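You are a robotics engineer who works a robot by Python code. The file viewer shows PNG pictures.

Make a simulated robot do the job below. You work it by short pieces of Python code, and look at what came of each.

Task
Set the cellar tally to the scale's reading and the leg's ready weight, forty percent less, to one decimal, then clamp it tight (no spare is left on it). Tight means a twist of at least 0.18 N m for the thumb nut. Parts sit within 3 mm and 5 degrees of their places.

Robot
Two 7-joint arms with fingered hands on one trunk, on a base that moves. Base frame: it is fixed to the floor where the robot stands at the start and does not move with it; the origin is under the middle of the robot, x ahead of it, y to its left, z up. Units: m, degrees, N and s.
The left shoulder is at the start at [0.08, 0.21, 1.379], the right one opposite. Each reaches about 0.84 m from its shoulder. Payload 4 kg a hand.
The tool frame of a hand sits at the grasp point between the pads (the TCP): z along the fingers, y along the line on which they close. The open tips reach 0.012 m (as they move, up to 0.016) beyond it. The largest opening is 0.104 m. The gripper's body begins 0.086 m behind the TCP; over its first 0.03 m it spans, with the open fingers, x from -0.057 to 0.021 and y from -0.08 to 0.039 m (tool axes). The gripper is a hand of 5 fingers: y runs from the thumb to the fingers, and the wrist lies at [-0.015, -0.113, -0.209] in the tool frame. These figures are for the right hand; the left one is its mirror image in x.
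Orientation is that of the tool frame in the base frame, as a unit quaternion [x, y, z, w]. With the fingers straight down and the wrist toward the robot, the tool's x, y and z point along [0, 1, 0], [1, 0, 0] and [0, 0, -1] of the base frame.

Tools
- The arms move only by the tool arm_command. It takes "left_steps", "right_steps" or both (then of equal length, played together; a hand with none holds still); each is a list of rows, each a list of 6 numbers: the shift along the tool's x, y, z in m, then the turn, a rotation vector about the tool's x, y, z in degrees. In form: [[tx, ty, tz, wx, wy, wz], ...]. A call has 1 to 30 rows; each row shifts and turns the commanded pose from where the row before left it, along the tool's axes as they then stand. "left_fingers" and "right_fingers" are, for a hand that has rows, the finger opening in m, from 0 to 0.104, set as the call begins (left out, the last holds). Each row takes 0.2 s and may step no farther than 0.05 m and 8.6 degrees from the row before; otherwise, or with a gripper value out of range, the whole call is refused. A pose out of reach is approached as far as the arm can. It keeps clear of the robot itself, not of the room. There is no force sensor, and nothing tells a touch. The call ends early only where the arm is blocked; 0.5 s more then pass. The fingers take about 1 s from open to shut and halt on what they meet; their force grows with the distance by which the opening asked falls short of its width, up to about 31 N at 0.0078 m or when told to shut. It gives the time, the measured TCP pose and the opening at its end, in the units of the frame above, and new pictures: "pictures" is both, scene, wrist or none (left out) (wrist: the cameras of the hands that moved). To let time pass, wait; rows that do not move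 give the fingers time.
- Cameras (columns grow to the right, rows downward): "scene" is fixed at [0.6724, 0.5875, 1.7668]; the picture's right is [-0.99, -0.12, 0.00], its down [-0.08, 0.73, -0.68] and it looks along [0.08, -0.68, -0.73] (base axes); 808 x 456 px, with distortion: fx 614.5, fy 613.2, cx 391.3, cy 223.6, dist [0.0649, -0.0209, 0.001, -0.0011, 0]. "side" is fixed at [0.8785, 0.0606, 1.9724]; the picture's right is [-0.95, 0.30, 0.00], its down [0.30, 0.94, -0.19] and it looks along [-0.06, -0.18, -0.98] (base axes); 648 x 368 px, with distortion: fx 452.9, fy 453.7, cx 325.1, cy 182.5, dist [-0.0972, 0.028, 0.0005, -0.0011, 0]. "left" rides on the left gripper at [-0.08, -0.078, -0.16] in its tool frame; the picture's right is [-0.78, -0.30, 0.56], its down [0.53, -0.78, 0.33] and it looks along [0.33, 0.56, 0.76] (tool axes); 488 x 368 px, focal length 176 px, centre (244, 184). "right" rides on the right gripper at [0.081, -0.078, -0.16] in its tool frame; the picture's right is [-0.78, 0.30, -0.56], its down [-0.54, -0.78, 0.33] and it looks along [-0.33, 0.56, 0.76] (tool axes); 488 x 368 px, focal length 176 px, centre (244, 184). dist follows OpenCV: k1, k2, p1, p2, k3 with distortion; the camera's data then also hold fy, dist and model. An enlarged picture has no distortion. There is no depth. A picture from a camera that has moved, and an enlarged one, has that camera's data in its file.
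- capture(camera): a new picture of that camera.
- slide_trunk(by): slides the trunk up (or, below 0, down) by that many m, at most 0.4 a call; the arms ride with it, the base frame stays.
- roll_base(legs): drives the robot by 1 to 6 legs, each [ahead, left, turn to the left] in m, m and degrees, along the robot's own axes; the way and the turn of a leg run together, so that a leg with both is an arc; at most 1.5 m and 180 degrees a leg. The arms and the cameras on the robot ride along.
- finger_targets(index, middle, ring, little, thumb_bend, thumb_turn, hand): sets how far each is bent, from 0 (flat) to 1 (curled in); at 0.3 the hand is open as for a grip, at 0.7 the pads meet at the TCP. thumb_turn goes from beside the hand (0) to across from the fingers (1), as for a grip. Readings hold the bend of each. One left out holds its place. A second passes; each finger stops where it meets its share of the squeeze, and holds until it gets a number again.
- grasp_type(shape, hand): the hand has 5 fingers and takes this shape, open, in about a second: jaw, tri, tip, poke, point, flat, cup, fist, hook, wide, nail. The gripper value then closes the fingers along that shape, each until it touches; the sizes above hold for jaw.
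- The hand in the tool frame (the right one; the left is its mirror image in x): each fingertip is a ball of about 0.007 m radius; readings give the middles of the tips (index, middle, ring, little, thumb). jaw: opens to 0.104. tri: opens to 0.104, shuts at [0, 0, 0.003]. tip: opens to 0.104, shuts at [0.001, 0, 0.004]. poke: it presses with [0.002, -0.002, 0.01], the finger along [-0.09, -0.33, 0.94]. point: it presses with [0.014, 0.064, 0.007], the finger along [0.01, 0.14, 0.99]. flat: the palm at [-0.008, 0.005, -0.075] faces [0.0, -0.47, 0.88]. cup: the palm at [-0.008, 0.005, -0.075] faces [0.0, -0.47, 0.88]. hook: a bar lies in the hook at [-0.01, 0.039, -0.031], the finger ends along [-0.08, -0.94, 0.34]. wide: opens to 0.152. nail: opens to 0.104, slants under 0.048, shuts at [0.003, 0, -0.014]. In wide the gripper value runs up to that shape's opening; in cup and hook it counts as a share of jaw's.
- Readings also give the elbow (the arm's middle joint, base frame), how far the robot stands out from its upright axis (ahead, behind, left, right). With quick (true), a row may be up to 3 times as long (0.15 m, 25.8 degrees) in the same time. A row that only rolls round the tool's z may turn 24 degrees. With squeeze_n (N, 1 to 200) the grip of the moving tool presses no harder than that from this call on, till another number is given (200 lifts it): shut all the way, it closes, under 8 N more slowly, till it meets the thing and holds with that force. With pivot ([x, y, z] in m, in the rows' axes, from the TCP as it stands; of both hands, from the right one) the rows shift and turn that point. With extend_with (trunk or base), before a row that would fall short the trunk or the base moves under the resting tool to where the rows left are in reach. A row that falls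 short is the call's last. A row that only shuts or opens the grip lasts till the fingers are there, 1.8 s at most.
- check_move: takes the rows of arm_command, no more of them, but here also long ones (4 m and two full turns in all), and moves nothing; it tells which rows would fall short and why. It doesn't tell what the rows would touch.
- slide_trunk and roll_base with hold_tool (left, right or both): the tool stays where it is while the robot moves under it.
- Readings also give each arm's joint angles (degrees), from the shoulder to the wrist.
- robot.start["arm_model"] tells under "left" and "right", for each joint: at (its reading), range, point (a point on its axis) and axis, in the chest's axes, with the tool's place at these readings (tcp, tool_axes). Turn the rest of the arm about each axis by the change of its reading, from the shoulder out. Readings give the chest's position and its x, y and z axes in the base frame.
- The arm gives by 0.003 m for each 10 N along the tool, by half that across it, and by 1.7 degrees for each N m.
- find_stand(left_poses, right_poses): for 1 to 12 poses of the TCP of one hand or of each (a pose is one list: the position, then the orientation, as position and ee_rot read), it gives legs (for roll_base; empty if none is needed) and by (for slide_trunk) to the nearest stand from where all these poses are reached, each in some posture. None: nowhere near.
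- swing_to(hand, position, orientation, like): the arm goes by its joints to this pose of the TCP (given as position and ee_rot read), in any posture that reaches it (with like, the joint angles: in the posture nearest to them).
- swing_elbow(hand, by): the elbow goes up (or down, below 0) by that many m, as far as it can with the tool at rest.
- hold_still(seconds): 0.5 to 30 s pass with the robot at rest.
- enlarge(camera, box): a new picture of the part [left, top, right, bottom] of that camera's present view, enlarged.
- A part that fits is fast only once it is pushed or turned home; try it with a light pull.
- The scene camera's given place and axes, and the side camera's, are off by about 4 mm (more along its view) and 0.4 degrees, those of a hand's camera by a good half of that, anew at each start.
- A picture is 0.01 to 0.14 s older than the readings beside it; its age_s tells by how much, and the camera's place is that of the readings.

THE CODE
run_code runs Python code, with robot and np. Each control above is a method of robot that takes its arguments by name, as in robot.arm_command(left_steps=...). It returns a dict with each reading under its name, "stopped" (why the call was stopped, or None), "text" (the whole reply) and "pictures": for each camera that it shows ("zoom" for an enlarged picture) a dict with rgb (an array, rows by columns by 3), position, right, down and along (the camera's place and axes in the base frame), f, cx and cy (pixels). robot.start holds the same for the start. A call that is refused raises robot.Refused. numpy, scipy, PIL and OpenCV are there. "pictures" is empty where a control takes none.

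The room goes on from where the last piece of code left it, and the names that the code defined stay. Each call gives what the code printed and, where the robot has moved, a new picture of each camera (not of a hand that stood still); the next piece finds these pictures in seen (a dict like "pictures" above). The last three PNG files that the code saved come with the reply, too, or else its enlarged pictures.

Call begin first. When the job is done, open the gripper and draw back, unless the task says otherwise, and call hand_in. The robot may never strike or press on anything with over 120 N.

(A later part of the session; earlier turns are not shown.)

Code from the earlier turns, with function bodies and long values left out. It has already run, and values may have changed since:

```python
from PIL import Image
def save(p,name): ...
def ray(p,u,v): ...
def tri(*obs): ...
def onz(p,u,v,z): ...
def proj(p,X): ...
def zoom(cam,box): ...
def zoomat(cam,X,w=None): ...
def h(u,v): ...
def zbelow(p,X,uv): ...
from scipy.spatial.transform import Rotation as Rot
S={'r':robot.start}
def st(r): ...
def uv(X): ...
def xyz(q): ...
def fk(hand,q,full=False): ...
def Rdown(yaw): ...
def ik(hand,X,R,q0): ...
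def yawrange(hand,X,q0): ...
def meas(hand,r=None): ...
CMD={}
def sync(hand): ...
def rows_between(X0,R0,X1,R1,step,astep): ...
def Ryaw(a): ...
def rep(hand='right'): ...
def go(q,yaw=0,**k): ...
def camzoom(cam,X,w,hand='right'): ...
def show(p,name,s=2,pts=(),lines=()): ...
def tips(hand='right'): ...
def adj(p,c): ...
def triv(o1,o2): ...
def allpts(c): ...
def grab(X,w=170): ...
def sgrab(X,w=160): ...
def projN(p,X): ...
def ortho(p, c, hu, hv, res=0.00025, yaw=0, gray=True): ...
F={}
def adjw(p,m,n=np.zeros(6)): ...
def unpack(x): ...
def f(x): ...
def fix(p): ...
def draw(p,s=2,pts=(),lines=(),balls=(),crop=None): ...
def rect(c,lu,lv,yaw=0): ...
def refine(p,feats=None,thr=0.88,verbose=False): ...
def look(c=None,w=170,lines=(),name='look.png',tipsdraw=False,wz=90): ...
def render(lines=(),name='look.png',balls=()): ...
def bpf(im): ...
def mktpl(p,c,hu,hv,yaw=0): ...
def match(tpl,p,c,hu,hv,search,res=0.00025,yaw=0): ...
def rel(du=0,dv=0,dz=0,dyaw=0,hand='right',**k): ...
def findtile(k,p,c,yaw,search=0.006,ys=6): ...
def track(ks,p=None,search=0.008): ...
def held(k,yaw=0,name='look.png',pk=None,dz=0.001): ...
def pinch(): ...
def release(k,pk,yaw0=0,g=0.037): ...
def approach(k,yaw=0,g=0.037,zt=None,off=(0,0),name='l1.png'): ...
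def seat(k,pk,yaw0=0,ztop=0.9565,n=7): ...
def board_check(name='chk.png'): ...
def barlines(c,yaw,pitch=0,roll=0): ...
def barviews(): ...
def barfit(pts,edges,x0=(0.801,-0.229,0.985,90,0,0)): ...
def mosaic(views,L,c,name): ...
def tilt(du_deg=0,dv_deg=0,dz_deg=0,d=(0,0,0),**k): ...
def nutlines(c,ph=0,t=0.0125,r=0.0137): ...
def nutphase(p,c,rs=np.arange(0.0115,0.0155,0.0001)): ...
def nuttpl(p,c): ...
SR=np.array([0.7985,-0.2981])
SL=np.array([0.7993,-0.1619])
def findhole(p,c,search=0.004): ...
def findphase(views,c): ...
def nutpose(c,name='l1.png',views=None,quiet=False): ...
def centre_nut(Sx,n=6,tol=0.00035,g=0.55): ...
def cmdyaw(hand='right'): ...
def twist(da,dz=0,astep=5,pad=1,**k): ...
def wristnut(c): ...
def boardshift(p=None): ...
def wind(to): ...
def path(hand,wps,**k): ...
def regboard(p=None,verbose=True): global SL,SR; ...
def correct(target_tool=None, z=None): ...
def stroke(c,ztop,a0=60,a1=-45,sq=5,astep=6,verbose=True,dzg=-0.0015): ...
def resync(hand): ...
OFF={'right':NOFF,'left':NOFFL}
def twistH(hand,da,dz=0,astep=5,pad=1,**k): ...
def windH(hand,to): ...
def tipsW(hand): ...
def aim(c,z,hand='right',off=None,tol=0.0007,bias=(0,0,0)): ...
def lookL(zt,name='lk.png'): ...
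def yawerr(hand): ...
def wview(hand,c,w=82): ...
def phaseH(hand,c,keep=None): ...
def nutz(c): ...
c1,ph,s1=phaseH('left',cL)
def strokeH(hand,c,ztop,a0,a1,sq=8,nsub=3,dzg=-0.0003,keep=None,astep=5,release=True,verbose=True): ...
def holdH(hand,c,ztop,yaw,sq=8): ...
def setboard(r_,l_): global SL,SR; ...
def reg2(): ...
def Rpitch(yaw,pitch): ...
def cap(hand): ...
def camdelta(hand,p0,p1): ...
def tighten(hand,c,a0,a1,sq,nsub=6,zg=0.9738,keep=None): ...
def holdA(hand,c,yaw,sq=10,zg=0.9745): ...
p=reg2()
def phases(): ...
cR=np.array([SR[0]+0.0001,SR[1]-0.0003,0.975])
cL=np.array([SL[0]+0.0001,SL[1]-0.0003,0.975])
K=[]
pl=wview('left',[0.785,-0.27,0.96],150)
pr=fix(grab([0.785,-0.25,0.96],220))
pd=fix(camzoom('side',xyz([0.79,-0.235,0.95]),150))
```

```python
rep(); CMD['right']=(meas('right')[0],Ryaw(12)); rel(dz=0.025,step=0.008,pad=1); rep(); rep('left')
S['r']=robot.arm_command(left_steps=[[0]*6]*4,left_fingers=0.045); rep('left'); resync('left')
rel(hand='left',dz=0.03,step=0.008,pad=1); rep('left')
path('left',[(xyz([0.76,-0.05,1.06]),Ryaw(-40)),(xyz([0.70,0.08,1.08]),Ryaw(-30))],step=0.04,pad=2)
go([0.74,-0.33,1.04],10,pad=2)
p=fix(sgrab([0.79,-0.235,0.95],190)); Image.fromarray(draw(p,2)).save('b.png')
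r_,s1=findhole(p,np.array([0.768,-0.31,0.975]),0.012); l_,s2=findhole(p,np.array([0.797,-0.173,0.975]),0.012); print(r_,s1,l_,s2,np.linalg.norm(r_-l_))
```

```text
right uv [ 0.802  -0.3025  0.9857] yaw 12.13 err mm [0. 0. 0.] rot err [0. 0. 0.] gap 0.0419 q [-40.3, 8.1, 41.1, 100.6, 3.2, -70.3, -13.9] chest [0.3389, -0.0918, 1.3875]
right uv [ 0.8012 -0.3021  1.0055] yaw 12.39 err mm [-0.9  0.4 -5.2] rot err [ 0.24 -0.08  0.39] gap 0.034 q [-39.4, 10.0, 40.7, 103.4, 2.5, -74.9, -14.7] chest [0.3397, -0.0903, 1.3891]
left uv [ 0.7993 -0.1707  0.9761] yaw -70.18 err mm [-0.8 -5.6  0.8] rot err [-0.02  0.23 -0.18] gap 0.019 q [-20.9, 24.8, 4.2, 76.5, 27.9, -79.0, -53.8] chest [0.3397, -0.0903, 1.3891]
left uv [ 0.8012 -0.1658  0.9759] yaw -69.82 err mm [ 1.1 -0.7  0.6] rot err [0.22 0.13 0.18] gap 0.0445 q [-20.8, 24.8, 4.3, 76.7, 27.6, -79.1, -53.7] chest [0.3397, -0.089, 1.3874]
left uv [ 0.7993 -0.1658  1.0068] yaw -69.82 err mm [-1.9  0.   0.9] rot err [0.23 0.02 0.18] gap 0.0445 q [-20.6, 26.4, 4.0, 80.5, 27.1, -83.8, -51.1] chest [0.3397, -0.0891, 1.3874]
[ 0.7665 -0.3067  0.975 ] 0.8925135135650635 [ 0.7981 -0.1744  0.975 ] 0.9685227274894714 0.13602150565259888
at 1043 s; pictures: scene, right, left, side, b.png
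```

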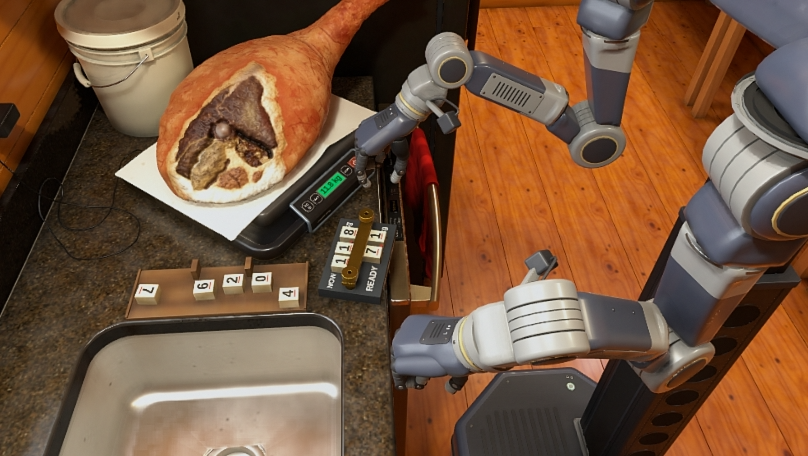

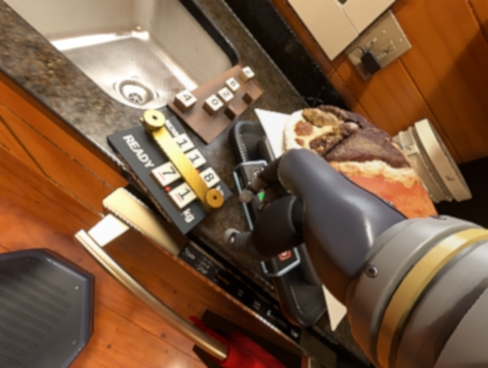

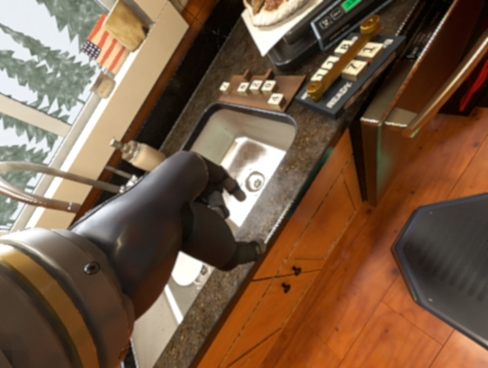

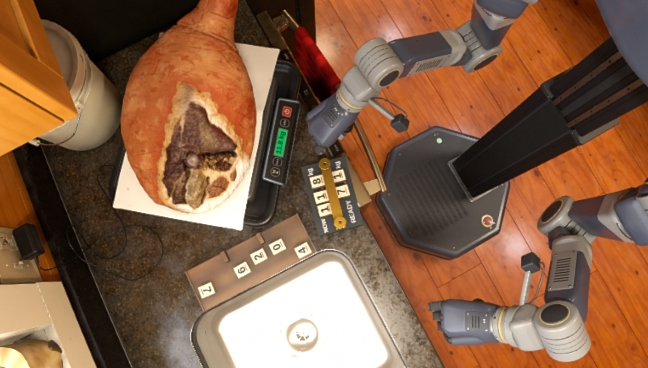

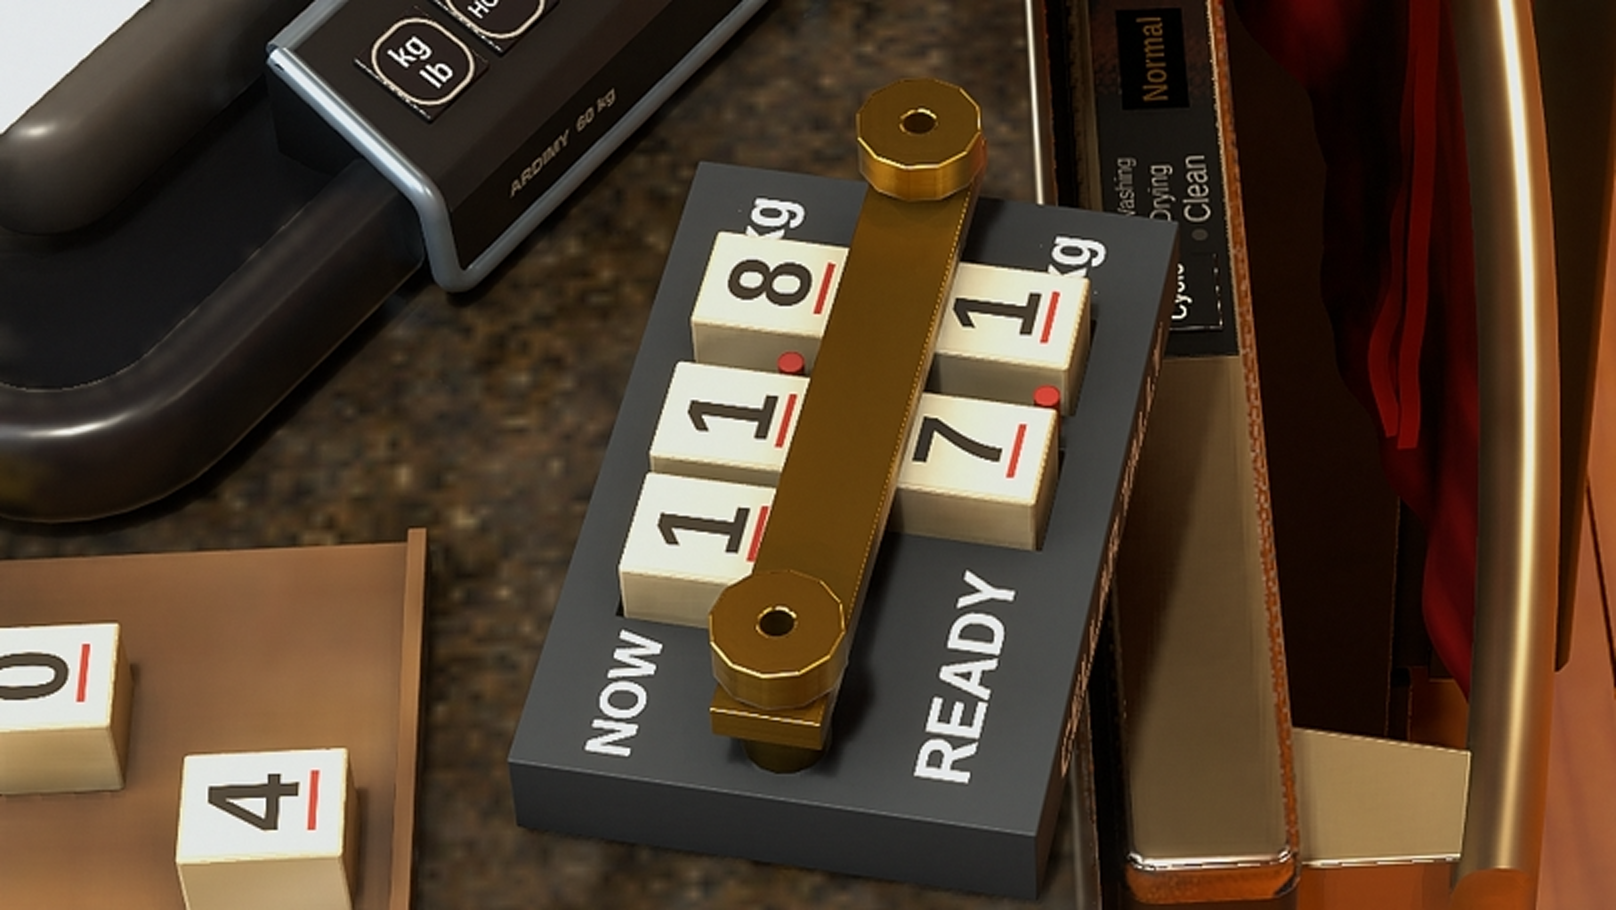

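```python
setboard(r_[:2],l_[:2]); regboard(p); phases()
cR=np.array([SR[0]+0.0001,SR[1]-0.0003,0.975])
go([cR[0],cR[1],1.0],-5,pad=2); nutpose(cR,name='r1.png'); aim(cR,0.985); aim(cR,0.9738); rep()
rel(fingers=0.0,squeeze=12,pad=5); rep(); print(S['r']['right_fingertips'])
def holes(w=190):
    p=fix(sgrab([0.79,-0.235,0.95],w)); r_,s1=findhole(p,np.r_[SR,0.975],0.010); l_,s2=findhole(p,np.r_[SL,0.975],0.010)
    print('R',r_[:2],round(s1,2),'L',l_[:2],round(s2,2),'d',round(np.linalg.norm(r_-l_),4))
    if abs(np.linalg.norm(r_-l_)-0.1362)<0.001 and min(s1,s2)>0.5: setboard(r_[:2]+[-0.0001,0.0004],l_[:2]+[-0.0001,0.0004])
    return p
for i in range(2):
    rel(du=0.006,dv=0.002,step=0.002,pad=1); rep(); print(np.array(S['r']['right_fingertips'])[[0,4]]); p=holes(); resync('right')
Image.fromarray(draw(p,2)).save('b.png')
```

```text
board n 9 res mm 0.68 turn -12.95 SR [ 0.7667 -0.3064] SL [ 0.798  -0.1738]
[(array([ 0.7664, -0.3067,  0.975 ]), 0.93, 1.0, 13.9), (array([ 0.798 , -0.1742,  0.975 ]), 0.97, 3.0, 15.9)]
nut top [ 0.7665 -0.3064  0.9753] miss 0.17 sc 0.91 0.93 flat 1.0 in tool mm [ 0.1  1.8 18.7] toSR [0.2 0.1] toSL [ 31.5 132.6]
right uv [ 0.769  -0.3087  0.9744] yaw -4.61 err mm [0. 0. 0.] rot err [0.18 0.14 0.39] gap 0.034 q [-43.8, -1.5, 34.2, 105.8, -8.7, -68.8, 15.5] chest [0.3387, -0.0887, 1.3887]
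right uv [ 0.7694 -0.3081  0.9741] yaw -4.69 err mm [ 0.4  0.5 -0.3] rot err [0.02 0.16 0.31] gap 0.0207 q [-43.8, -1.5, 34.1, 105.8, -8.7, -68.8, 15.5] chest [0.339, -0.0888, 1.3887]
[[0.0007, 0.0159, 0.0029], [-0.0083, -0.0026, -0.0567], [-0.025, -0.0051, -0.0651], [-0.0369, -0.0049, -0.0707], [0.0008, -0.0193, 0.0026]]
right uv [ 0.7724 -0.3072  0.9743] yaw -4.52 err mm [-2.6 -0.6 -0.1] rot err [-0.05  0.25  0.48] gap 0.0212 q [-43.4, 0.0, 34.3, 104.7, -9.1, -69.0, 14.8] chest [0.3385, -0.0898, 1.3886]
[[ 0.0013  0.0152  0.004 ]
 [-0.0007 -0.021   0.004 ]]
R [ 0.7699 -0.3067] 0.87 L [ 0.7984 -0.1736] 0.97 d 0.1361
right uv [ 0.7792 -0.3058  0.9734] yaw -4.52 err mm [ 0.8 -0.6 -0.9] rot err [-0.14  0.18  0.48] gap 0.0212 q [-43.0, 1.4, 34.5, 103.6, -9.5, -68.9, 13.8] chest [0.3383, -0.09, 1.3886]
[[ 0.0015  0.0149  0.003 ]
 [-0.0009 -0.0203  0.0033]]
R [ 0.7755 -0.3056] 0.88 L [ 0.7993 -0.1717] 0.96 d 0.136
at 1051 s; pictures: scene, right, side, r1.png, b.png
```

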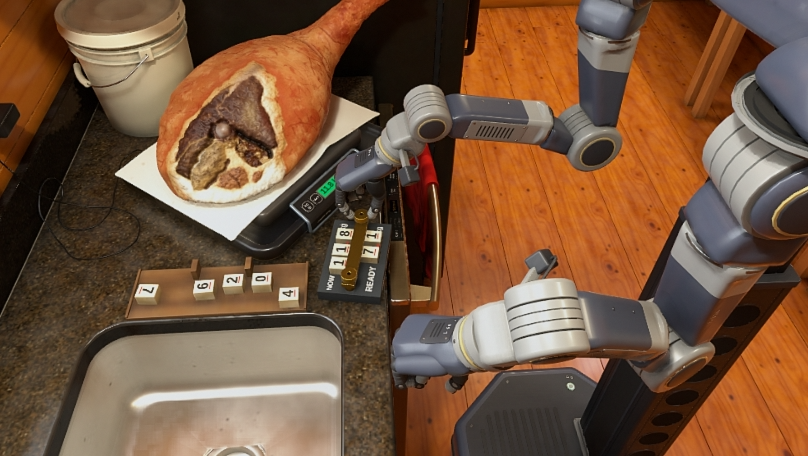

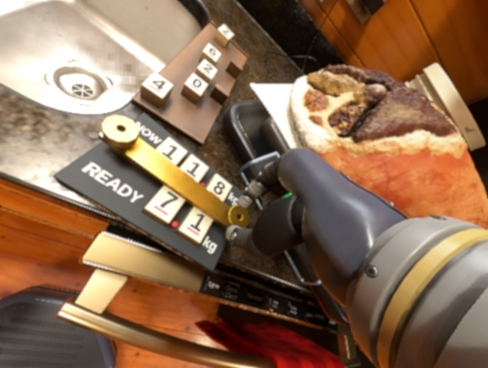

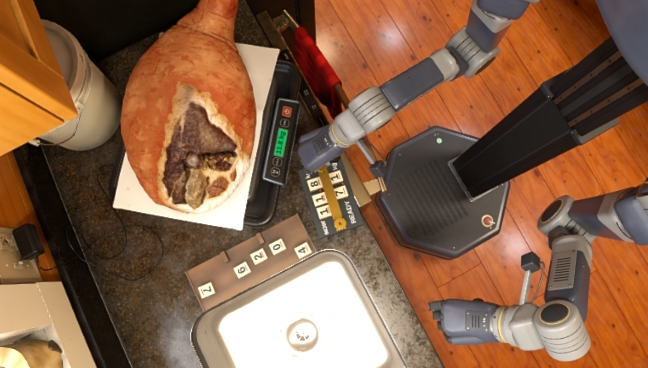

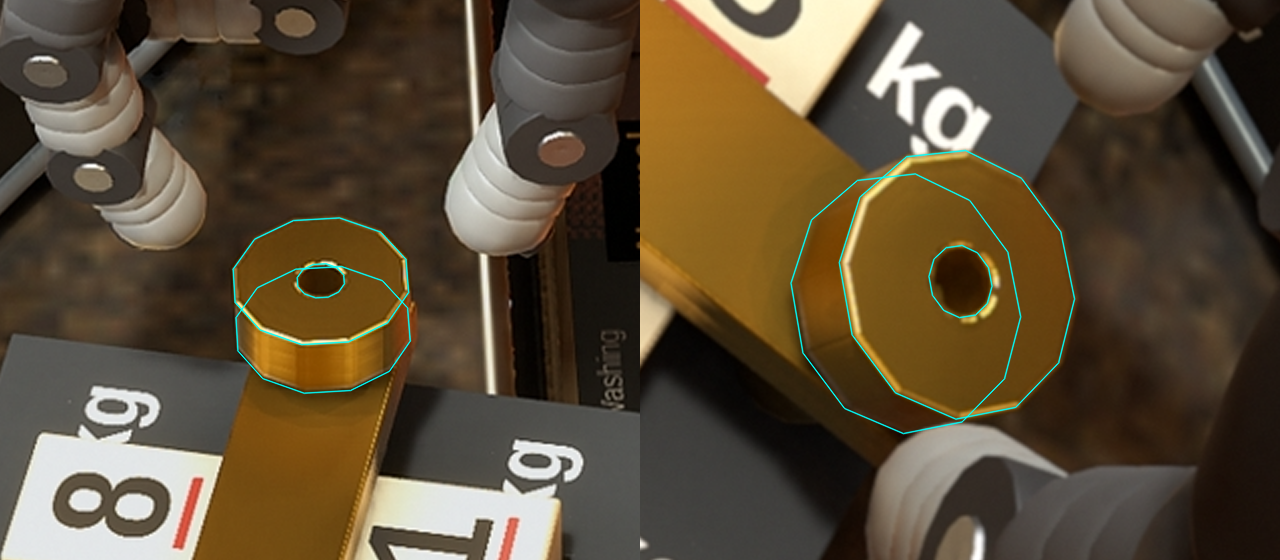

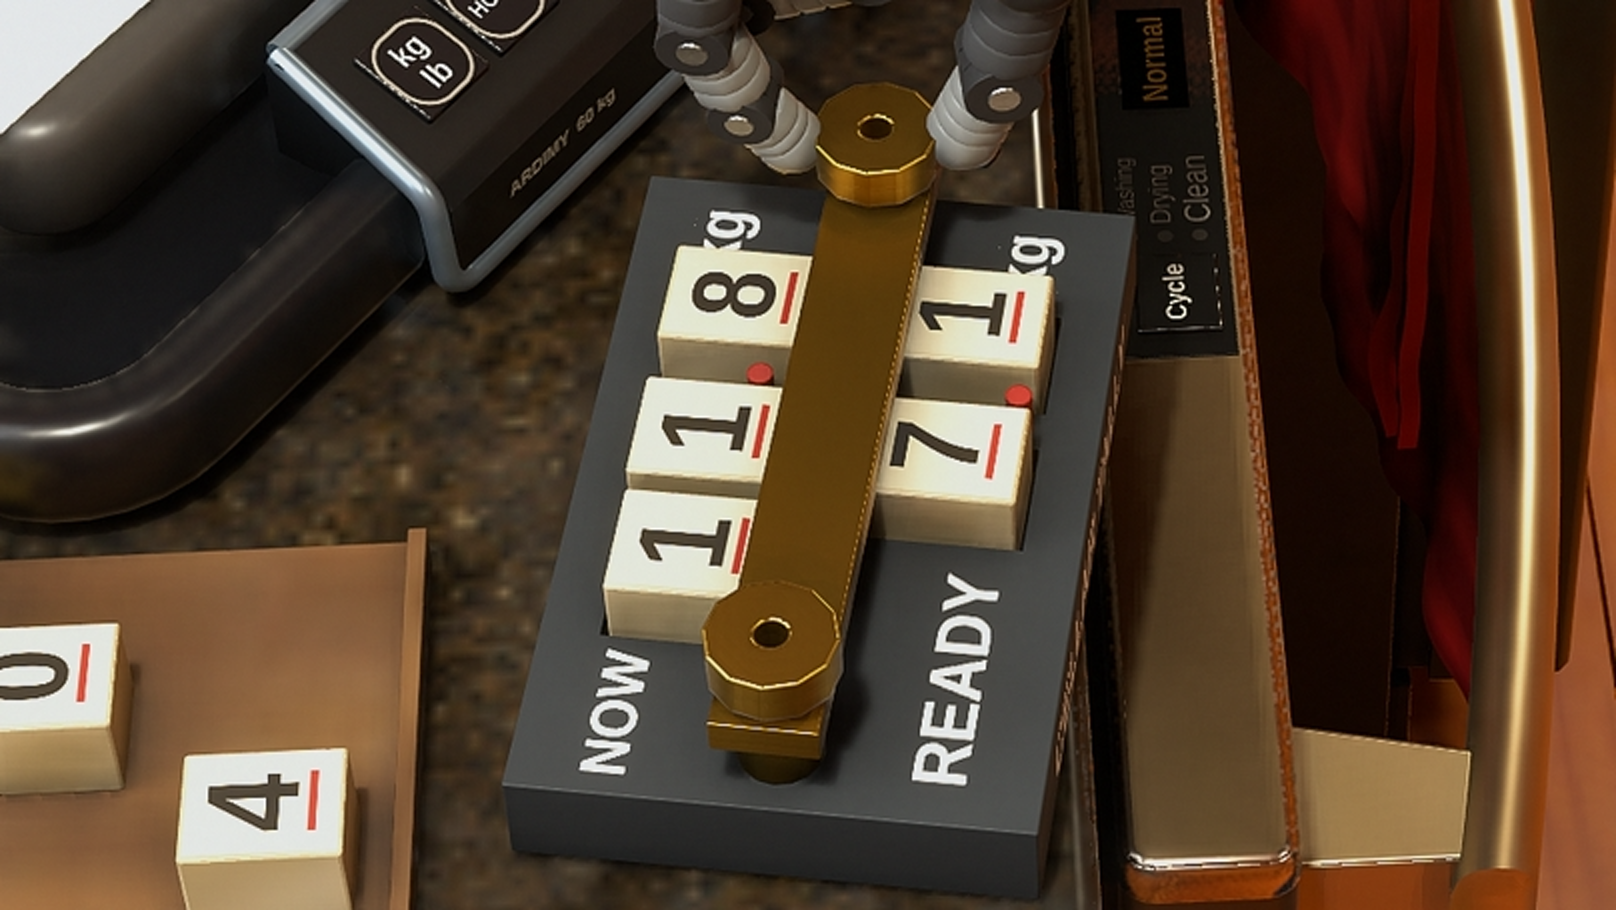

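```python
for i in range(6):
    d=np.array([0.7995,-0.2986])-SR; n=np.linalg.norm(d)
    if n<0.001: break
    d=d*min(1,0.0065/n); rel(du=d[0],dv=d[1],dyaw=1.0*np.linalg.norm(d)/0.0065,step=0.002,pad=1); resync('right'); print(uv(meas('right')[0]),S['r']['right_finger_gap'],np.array(S['r']['right_fingertips'])[[0,4]].tolist()); p=holes()
    if S['r']['right_finger_gap']<0.017: break
S['r']=robot.arm_command(right_steps=[[0]*6]*4,right_fingers=0.036); resync('right'); rep()
rel(dz=0.03,step=0.01,pad=1); p=holes(); regboard(p); phases()
Image.fromarray(draw(p,2)).save('b.png')
```

```text
[ 0.7846 -0.3037  0.9733] 0.0208 [[0.0002, 0.015, 0.0023], [-0.0009, -0.0203, 0.0033]]
R [ 0.7808 -0.3041] 0.87 L [ 0.8005 -0.1695] 0.95 d 0.136
[ 0.7906 -0.303   0.9738] 0.0209 [[0.0002, 0.015, 0.0023], [-0.0009, -0.0203, 0.0033]]
R [ 0.787  -0.3022] 0.86 L [ 0.8022 -0.1671] 0.91 d 0.136
[ 0.7984 -0.3026  0.9738] 0.0199 [[-0.0002, 0.0147, 0.0037], [0.0004, -0.0209, 0.0032]]
R [ 0.7943 -0.3004] 0.68 L [ 0.8034 -0.1648] 0.91 d 0.136
[ 0.8047 -0.3003  0.9739] 0.0196 [[-0.0002, 0.0147, 0.0037], [0.0011, -0.0205, 0.0031]]
R [ 0.8012 -0.2979] 0.68 L [ 0.8047 -0.162 ] 0.93 d 0.1359
[ 0.8051 -0.2996  0.9752] 0.0195 [[0.0004, 0.0155, 0.0033], [0.001, -0.02, 0.0026]]
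R [ 0.8012 -0.2979] 0.68 L [ 0.8047 -0.162 ] 0.93 d 0.1359
[ 0.8024 -0.3018  0.9741] 0.0202 [[0.0004, 0.0155, 0.0033], [0.0017, -0.0193, 0.0032]]
R [ 0.8012 -0.2979] 0.69 L [ 0.8047 -0.162 ] 0.93 d 0.136
right uv [ 0.8025 -0.2994  0.9743] yaw -0.38 err mm [0. 0. 0.] rot err [0.02 0.16 0.2 ] gap 0.0354 q [-44.6, 7.0, 40.0, 99.4, -7.5, -67.9, 4.8] chest [0.338, -0.0886, 1.3891]
R [ 0.8012 -0.2979] 0.69 L [ 0.8047 -0.1621] 0.93 d 0.1359
board n 9 res mm 0.95 turn -1.39 SR [ 0.8005 -0.2978] SL [ 0.8046 -0.1616]
[(array([ 0.8011, -0.298 ,  0.975 ]), 0.77, 12.5, 13.9), (array([ 0.8046, -0.1619,  0.975 ]), 0.94, 15.0, 16.4)]
at 1060 s; pictures: scene, right, side, b.png
```

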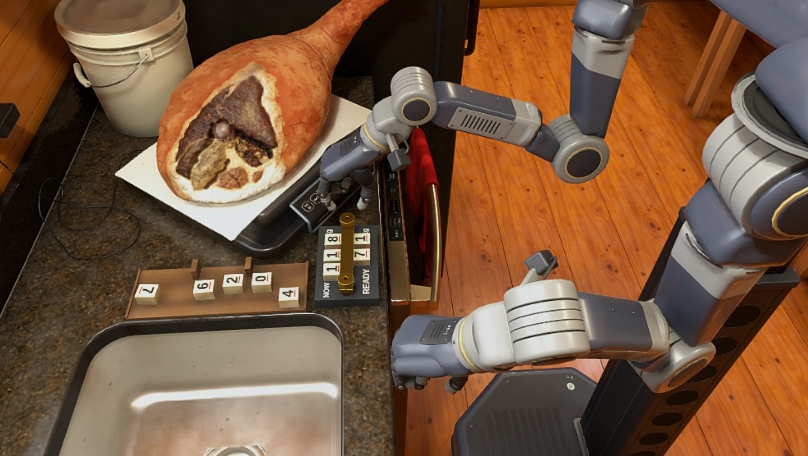

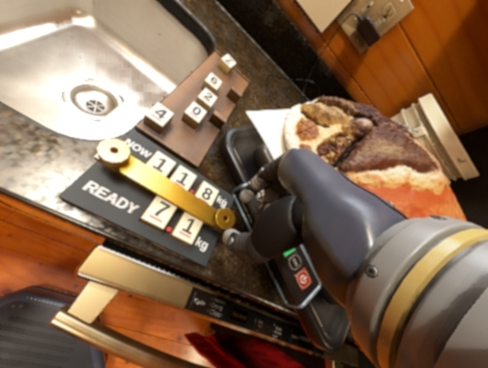

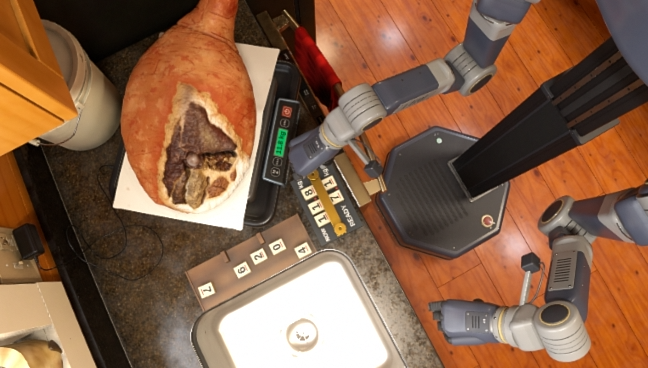

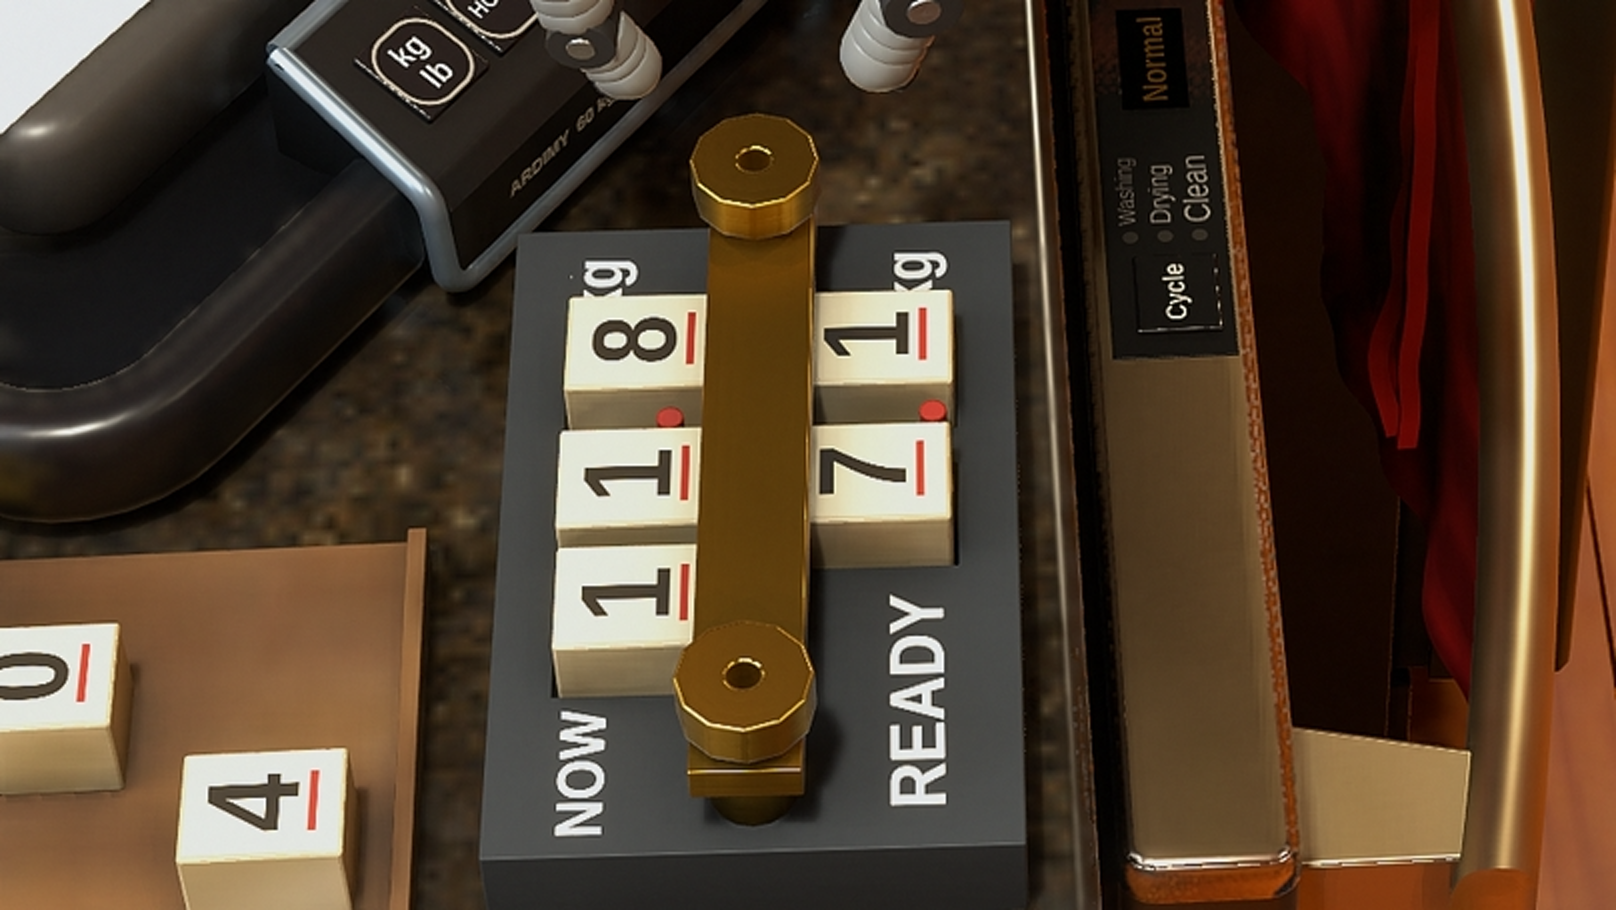

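```python
def boardyaw():
    p=fix(sgrab([0.79,-0.235,0.95],170)); out=[]
    for k in ['NO','W','RE','DY']:
        f_=F[k]; c,s_=match(f_['tpl'],p,f_['c'],f_['hu'],f_['hv'],0.005,yaw=f_['yaw'])
        if s_>0.85: out.append((c-f_['c'])[:2])
    return (np.mean(out,0)*1000).round(1).tolist() if out else None
def tighten2(hand,c,a0,a1,sq,d=-6,zg=0.9735,keep=None,gmin=0.0155,emax=3.2,watch=None,opening=0.036):
    cc=np.array([c[0],c[1],0.975]); windH(hand,a0); c2,ph,s2=phaseH(hand,cc); aim(c2 if s2>0.6 else cc,zg,hand=hand,tol=0.0005); c2,ph,s2=phaseH(hand,cc); aim(c2 if s2>0.6 else cc,zg,hand=hand,tol=0.0008)
    print('start ph',ph,'ey',round(yawerr(hand),2)); rel(hand=hand,fingers=0.0,squeeze=sq,pad=5); n=int(round((a1-a0)/d)); bad=False
    for i in range(n+1):
        c2,ph,s2=phaseH(hand,cc,keep); X,R=meas(hand); e=(R.T@(xyz(c2)-X-R@OFF[hand])*1000); g=S['r'][hand+'_finger_gap']; t=np.array(S['r'][hand+'_fingertips'])
        w=watch() if watch else None
        print(round(cmdyaw(hand)),'ph',ph,'gap',g,'ey',round(yawerr(hand),2),'nut in tool',e.round(1),'hole',((c2-cc)[:2]*1000).round(1),round(s2,2),'tipx',(t[[0,1,4],0]*1000).round(1),w)
        if g<gmin or abs(e[0])>emax or e[2]>3.5 or (isinstance(w,float) and w>4): bad=True; print('abort'); break
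        if i==n: break
        X,R=CMD[hand]; o=OFF[hand]; p0=X+R@o; corr=R@np.array([np.clip(0.3*e[0],-0.5,0.5)/1000,0,0]); wps=[]
        for j in (1,2):
            Ri=Rot.from_euler('z',d*j/2,degrees=True).as_matrix()@R; wps.append((p0-Ri@o+corr*j/2,Ri))
        path(hand,wps,astep=4.1,pad=1); resync(hand)
    p0=cap(hand); S['r']=robot.arm_command(**{hand+'_steps':[[0]*6]*4,hand+'_fingers':opening}); p1=cap(hand); dl=camdelta(hand,p0,p1); resync(hand); c2,ph,s2=phaseH(hand,cc)
    lat=meas(hand)[1].T@xyz(dl[0][:3])
    print('released ph',ph,'ey',round(yawerr(hand),2),'springback',dl,'lateral tool',lat.round(2),'torque~',round(-dl[0][5]/1.7,3))
    return dl
def watchR():
    p=fix(camzoom('side',xyz([0.80,-0.235,0.95]),150)); c,s_=findhole(p,np.r_[SR,0.975],0.008); return float(round(np.linalg.norm(c[:2]-S['R0'])*1000,1))
cL=np.array([0.8046,-0.1619,0.975]); cR=np.array([0.8011,-0.298,0.975])
go([cL[0],cL[1],1.005],20,pad=2); nutpose(cL); aim(cL,0.985); aim(cL,0.9738); windH('right',46); rep()
p=fix(camzoom('side',xyz([0.80,-0.235,0.95]),150)); print(findhole(p,np.r_[SR,0.975],0.008)); Image.fromarray(draw(p,2)).save('b.png')
```

```text
nut top [ 0.8047 -0.1617  0.9754] miss 0.25 sc 0.91 0.94 flat 15.0 in tool mm [-0.1 -0.5 30.4] toSR [  -4.2 -136.1] toSL [-0.1  0.1]
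right uv [ 0.8059 -0.1621  0.9743] yaw 46.34 err mm [-0.2 -0.7  0.4] rot err [ 0.2  -0.1   0.34] gap 0.0354 q [-40.6, 18.5, 31.3, 86.8, 13.0, -72.6, -38.2] chest [0.3382, -0.0882, 1.3889]
(array([ 0.8011, -0.2978,  0.975 ]), 0.8863661289215088)
at 1066 s; pictures: scene, right, side, l1.png, b.png
```

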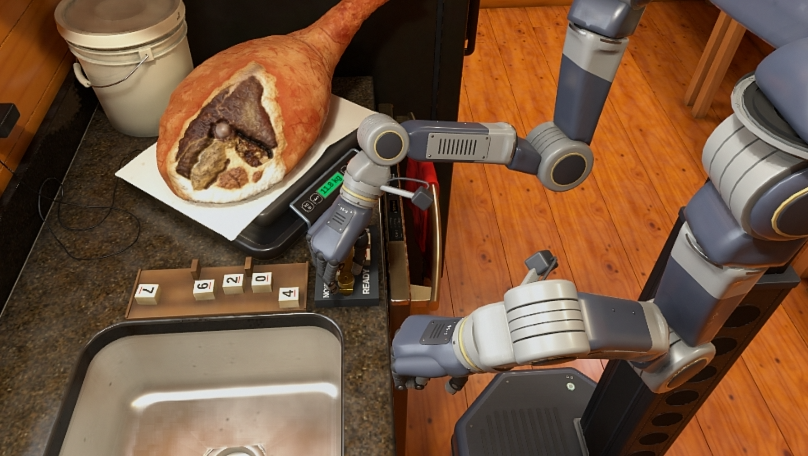

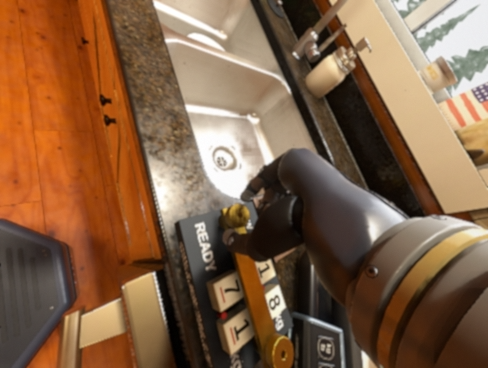

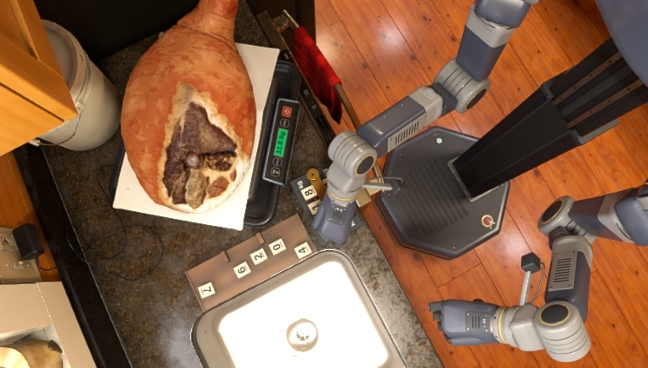

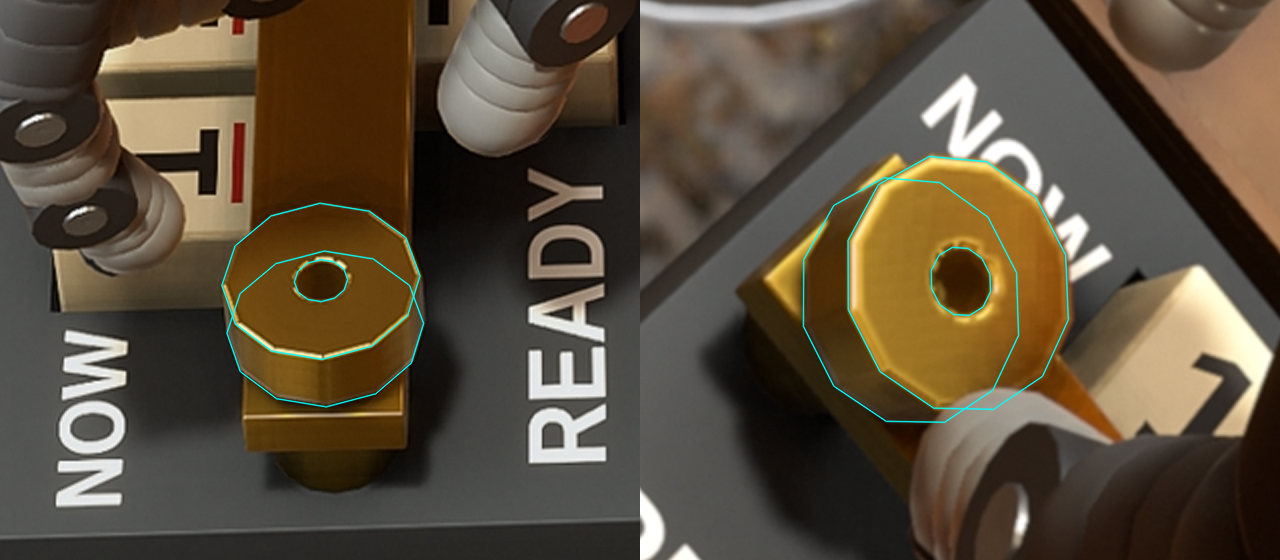

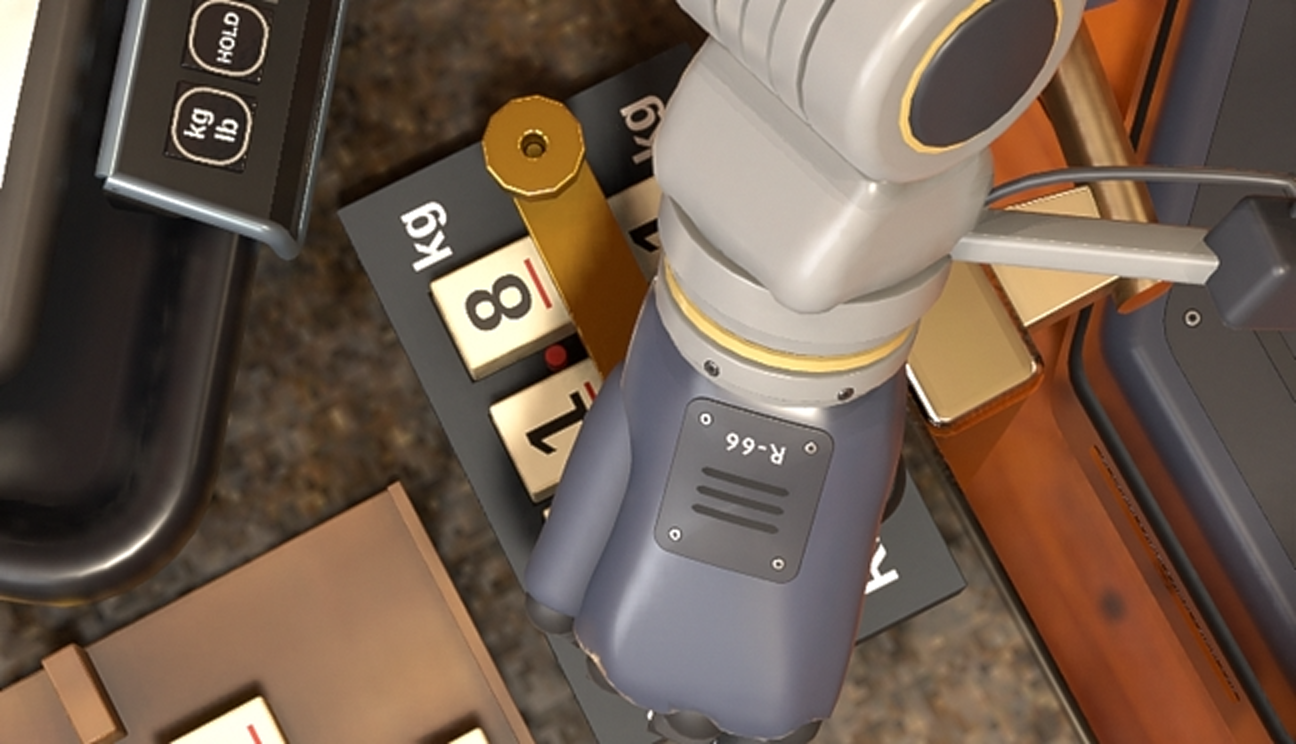

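```python
S['R0']=np.array([0.8011,-0.2978]); K=[]
tighten2('right',cL,46,-2,16,keep=K,watch=watchR)
while len(K)<10: K.append(np.zeros_like(K[0]))
Image.fromarray(np.vstack([np.hstack(K[:5]),np.hstack(K[5:10])])).save('k.png'); print(watchR()); rep()
```

```text
start ph 15.5 ey 0.19
46 ph 15.0 gap 0.0199 ey 0.19 nut in tool [-0.7  1.2 -1.2] hole [ 1. -1.] 0.49 tipx [ 2.3 -7.5 -1.5] 0.1
40 ph 15.5 gap 0.0192 ey 0.39 nut in tool [ 0.1 -1.1 -0.4] hole [ 0.1 -1.3] 0.44 tipx [ 1.  -7.9 -1.5] 0.1
34 ph 15.5 gap 0.0191 ey 0.52 nut in tool [ 1.1  0.1 -0.3] hole [0.1 0.6] 0.52 tipx [ 1.  -7.9 -1.5] 0.1
28 ph 15.5 gap 0.0192 ey 0.26 nut in tool [-1.2  0.8 -0.7] hole [ 0.3 -0.7] 0.49 tipx [ 1.  -7.9 -1.5] 0.1
22 ph 14.5 gap 0.0199 ey 0.67 nut in tool [ 0.4  1.6 -0.6] hole [0.2 0.7] 0.52 tipx [ 1.9 -7.9  0. ] 0.1
16 ph 14.5 gap 0.0203 ey 0.77 nut in tool [-1.1 -0.  -1.8] hole [ 0.  -1.2] 0.64 tipx [ 1.9 -7.9 -0.3] 0.1
10 ph 14.5 gap 0.0202 ey 0.58 nut in tool [-0.3 -0.4 -1.8] hole [-0.6 -0.5] 0.74 tipx [ 1.9 -7.9 -0.3] 0.1
4 ph 13.0 gap 0.0186 ey 0.91 nut in tool [-2.3  0.4 -1.5] hole [ 0.4 -1.6] 0.82 tipx [-0.6 -7.9 -0.7] 0.1
-2 ph 9.5 gap 0.0191 ey 0.24 nut in tool [ 1.6 -1.3 -1.6] hole [-0.3 -2.2] 0.91 tipx [-0.1 -7.9  0.9] 0.1
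released ph 9.5 ey -0.01 springback (array([ 0.136,  2.063, -0.174,  0.239, -0.023, -0.302]), 99, 0.136) lateral tool [2.07 0.06 0.18] torque~ 0.178
0.1
right uv [ 0.8069 -0.1641  0.9741] yaw -2.01 err mm [0. 0. 0.] rot err [ 0.16 -0.02 -0.01] gap 0.0367 q [-57.4, 17.1, 32.8, 88.6, -25.7, -69.4, 27.2] chest [0.338, -0.0888, 1.3887]
at 1078 s; pictures: scene, right, side, k.png
```

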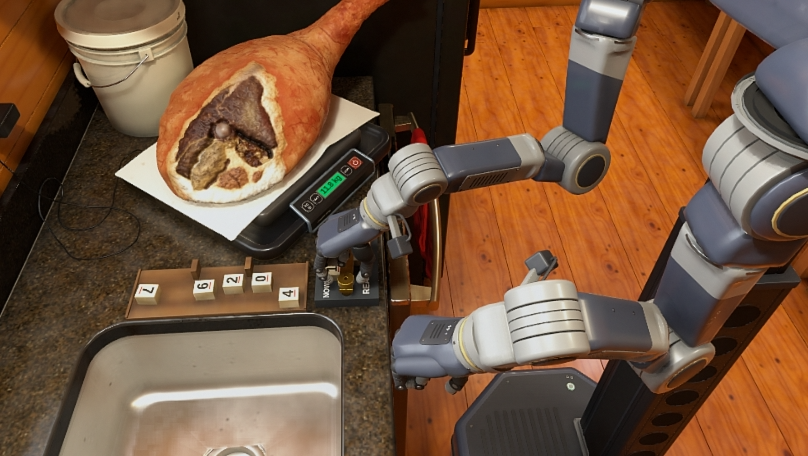

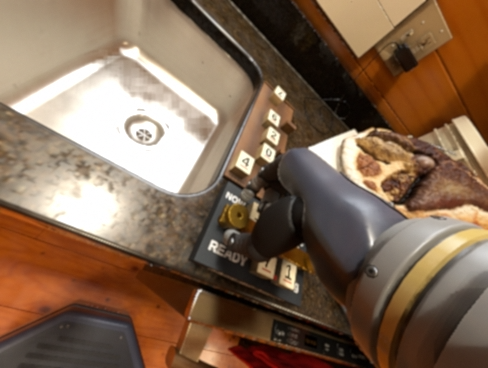

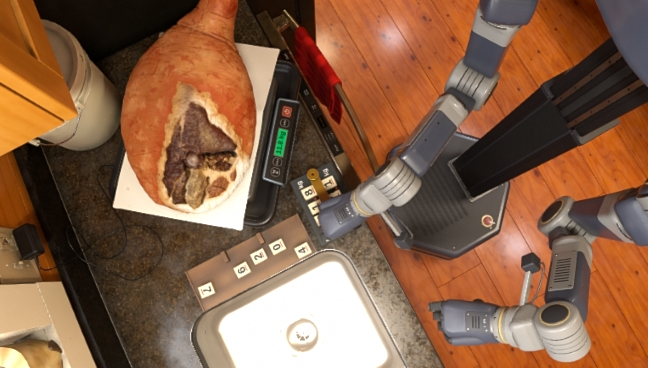

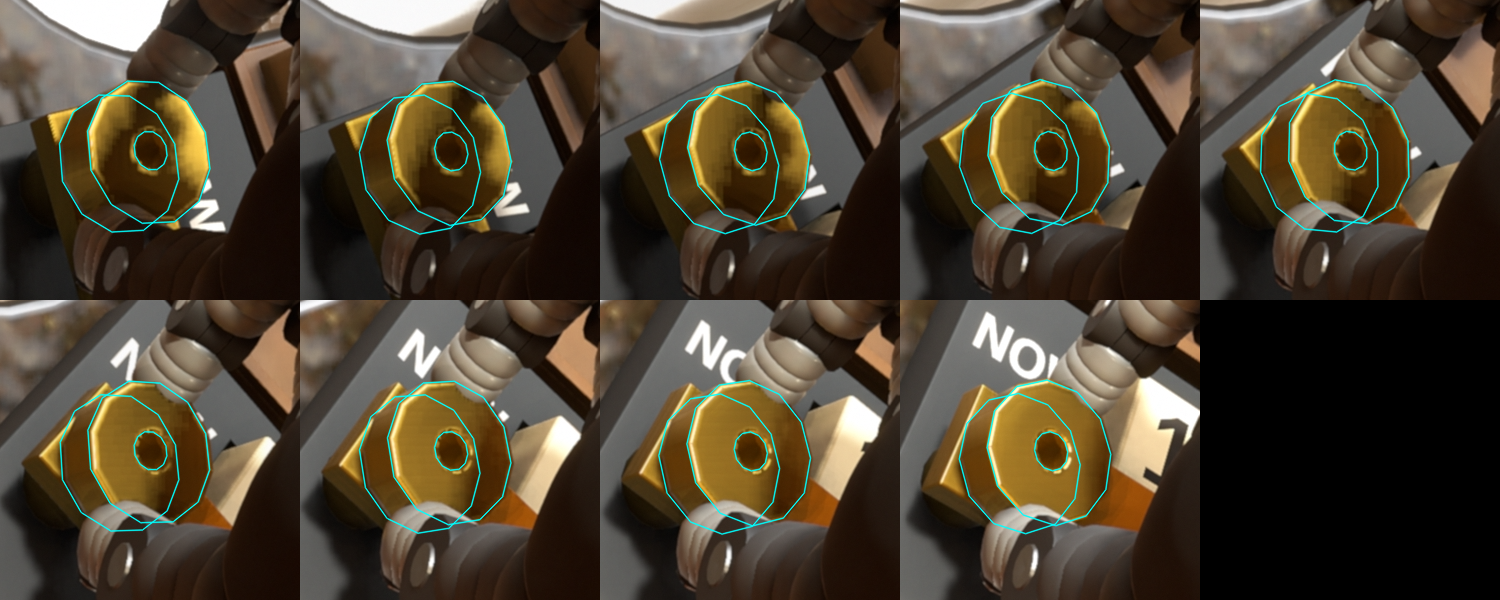

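```python
K=[]; tighten2('right',cL,46,10,16,keep=K,watch=watchR)
rel(dz=0.028,step=0.01,pad=1); resync('right'); go([cR[0],cR[1],1.003],30,pad=2); aim(cR,0.985); aim(cR,0.9738)
def watchL():
    p=fix(camzoom('side',xyz([0.80,-0.235,0.95]),150)); c,s_=findhole(p,np.r_[SL,0.975],0.008); return float(round(np.linalg.norm(c[:2]-S['L0'])*1000,1))
p=fix(camzoom('side',xyz([0.80,-0.235,0.95]),150)); c_,s_=findhole(p,np.r_[SL,0.975],0.008); print(c_,s_); S['L0']=c_[:2]
K2=[]; tighten2('right',cR,46,10,16,keep=K2,watch=watchL)
for L_ in (K,K2):
    while len(L_)<7: L_.append(np.zeros_like(K[0]))
Image.fromarray(np.vstack([np.hstack(K[:7]),np.hstack(K2[:7])])).save('k.png'); rep()
```

```text
start ph 9.5 ey 0.19
46 ph 9.5 gap 0.0197 ey 0.45 nut in tool [-2.1 -0.5 -1.1] hole [ 0.9 -0.7] 0.46 tipx [ 1.7 -7.8 -1.2] 0.1
40 ph 10.0 gap 0.0197 ey 0.54 nut in tool [-1.2 -0.2 -1.1] hole [0.1 0.4] 0.47 tipx [ 2.4 -8.2 -2.2] 0.1
34 ph 9.5 gap 0.0196 ey 0.62 nut in tool [-2.6 -0.8 -0.9] hole [ 0.3 -0.7] 0.49 tipx [ 2.4 -8.2 -0.8] 0.1
28 ph 9.0 gap 0.0197 ey 0.62 nut in tool [-3.7 -0.2 -1.8] hole [ 1.5 -1. ] 0.74 tipx [ 2.4 -8.2  1.7] 0.6
abort
released ph 9.0 ey 0.36 springback (array([ 0.659, -2.559,  0.511, -0.158, -0.052, -0.316]), 111, 0.047) lateral tool [-2.56 -0.63 -0.53] torque~ 0.186
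[ 0.806 -0.162  0.975] 0.6686171293258667
start ph 12.5 ey 0.45
46 ph 12.5 gap 0.0187 ey 0.56 nut in tool [ 1.8 -1.7 -1.5] hole [-0.3 -0.4] 0.48 tipx [-0.1 -8.4 -0.7] 0.0
40 ph 12.0 gap 0.0189 ey 0.28 nut in tool [ 1.  -1.2 -2. ] hole [ 0.2 -0.4] 0.57 tipx [-0.1 -8.4 -2.1] 0.0
34 ph 12.0 gap 0.0184 ey 0.41 nut in tool [ 1.8 -1.  -2.1] hole [-0.2  0.1] 0.58 tipx [ 1.9 -8.4 -2.1] 0.0
28 ph 11.5 gap 0.0183 ey 0.46 nut in tool [-1.  -1.  -1.7] hole [ 0.9 -0.8] 0.7 tipx [ 1.9 -8.4  0.5] 0.0
22 ph 12.0 gap 0.0181 ey 0.73 nut in tool [-1.5 -1.4 -1.6] hole [ 0.4 -0.7] 0.78 tipx [ 2.3 -8.4  1.6] 0.0
16 ph 11.5 gap 0.0175 ey 0.46 nut in tool [-3.2 -1.2 -1.6] hole [ 1.4 -2.3] 0.82 tipx [ 2.3 -8.4 -0.1] 0.0
abort
released ph 12.0 ey 0.36 springback (array([ 0.755,  0.184,  0.441,  0.006, -0.006, -0.218]), 136, 0.104) lateral tool [-0.04  0.78 -0.44] torque~ 0.128
right uv [ 0.8041 -0.2968  0.9745] yaw 16.36 err mm [0. 0. 0.] rot err [ 0.08 -0.08  0.36] gap 0.0346 q [-35.6, 8.1, 37.3, 98.1, 6.8, -69.2, -19.1] chest [0.3381, -0.0899, 1.3876]
at 1103 s; pictures: scene, right, side
```

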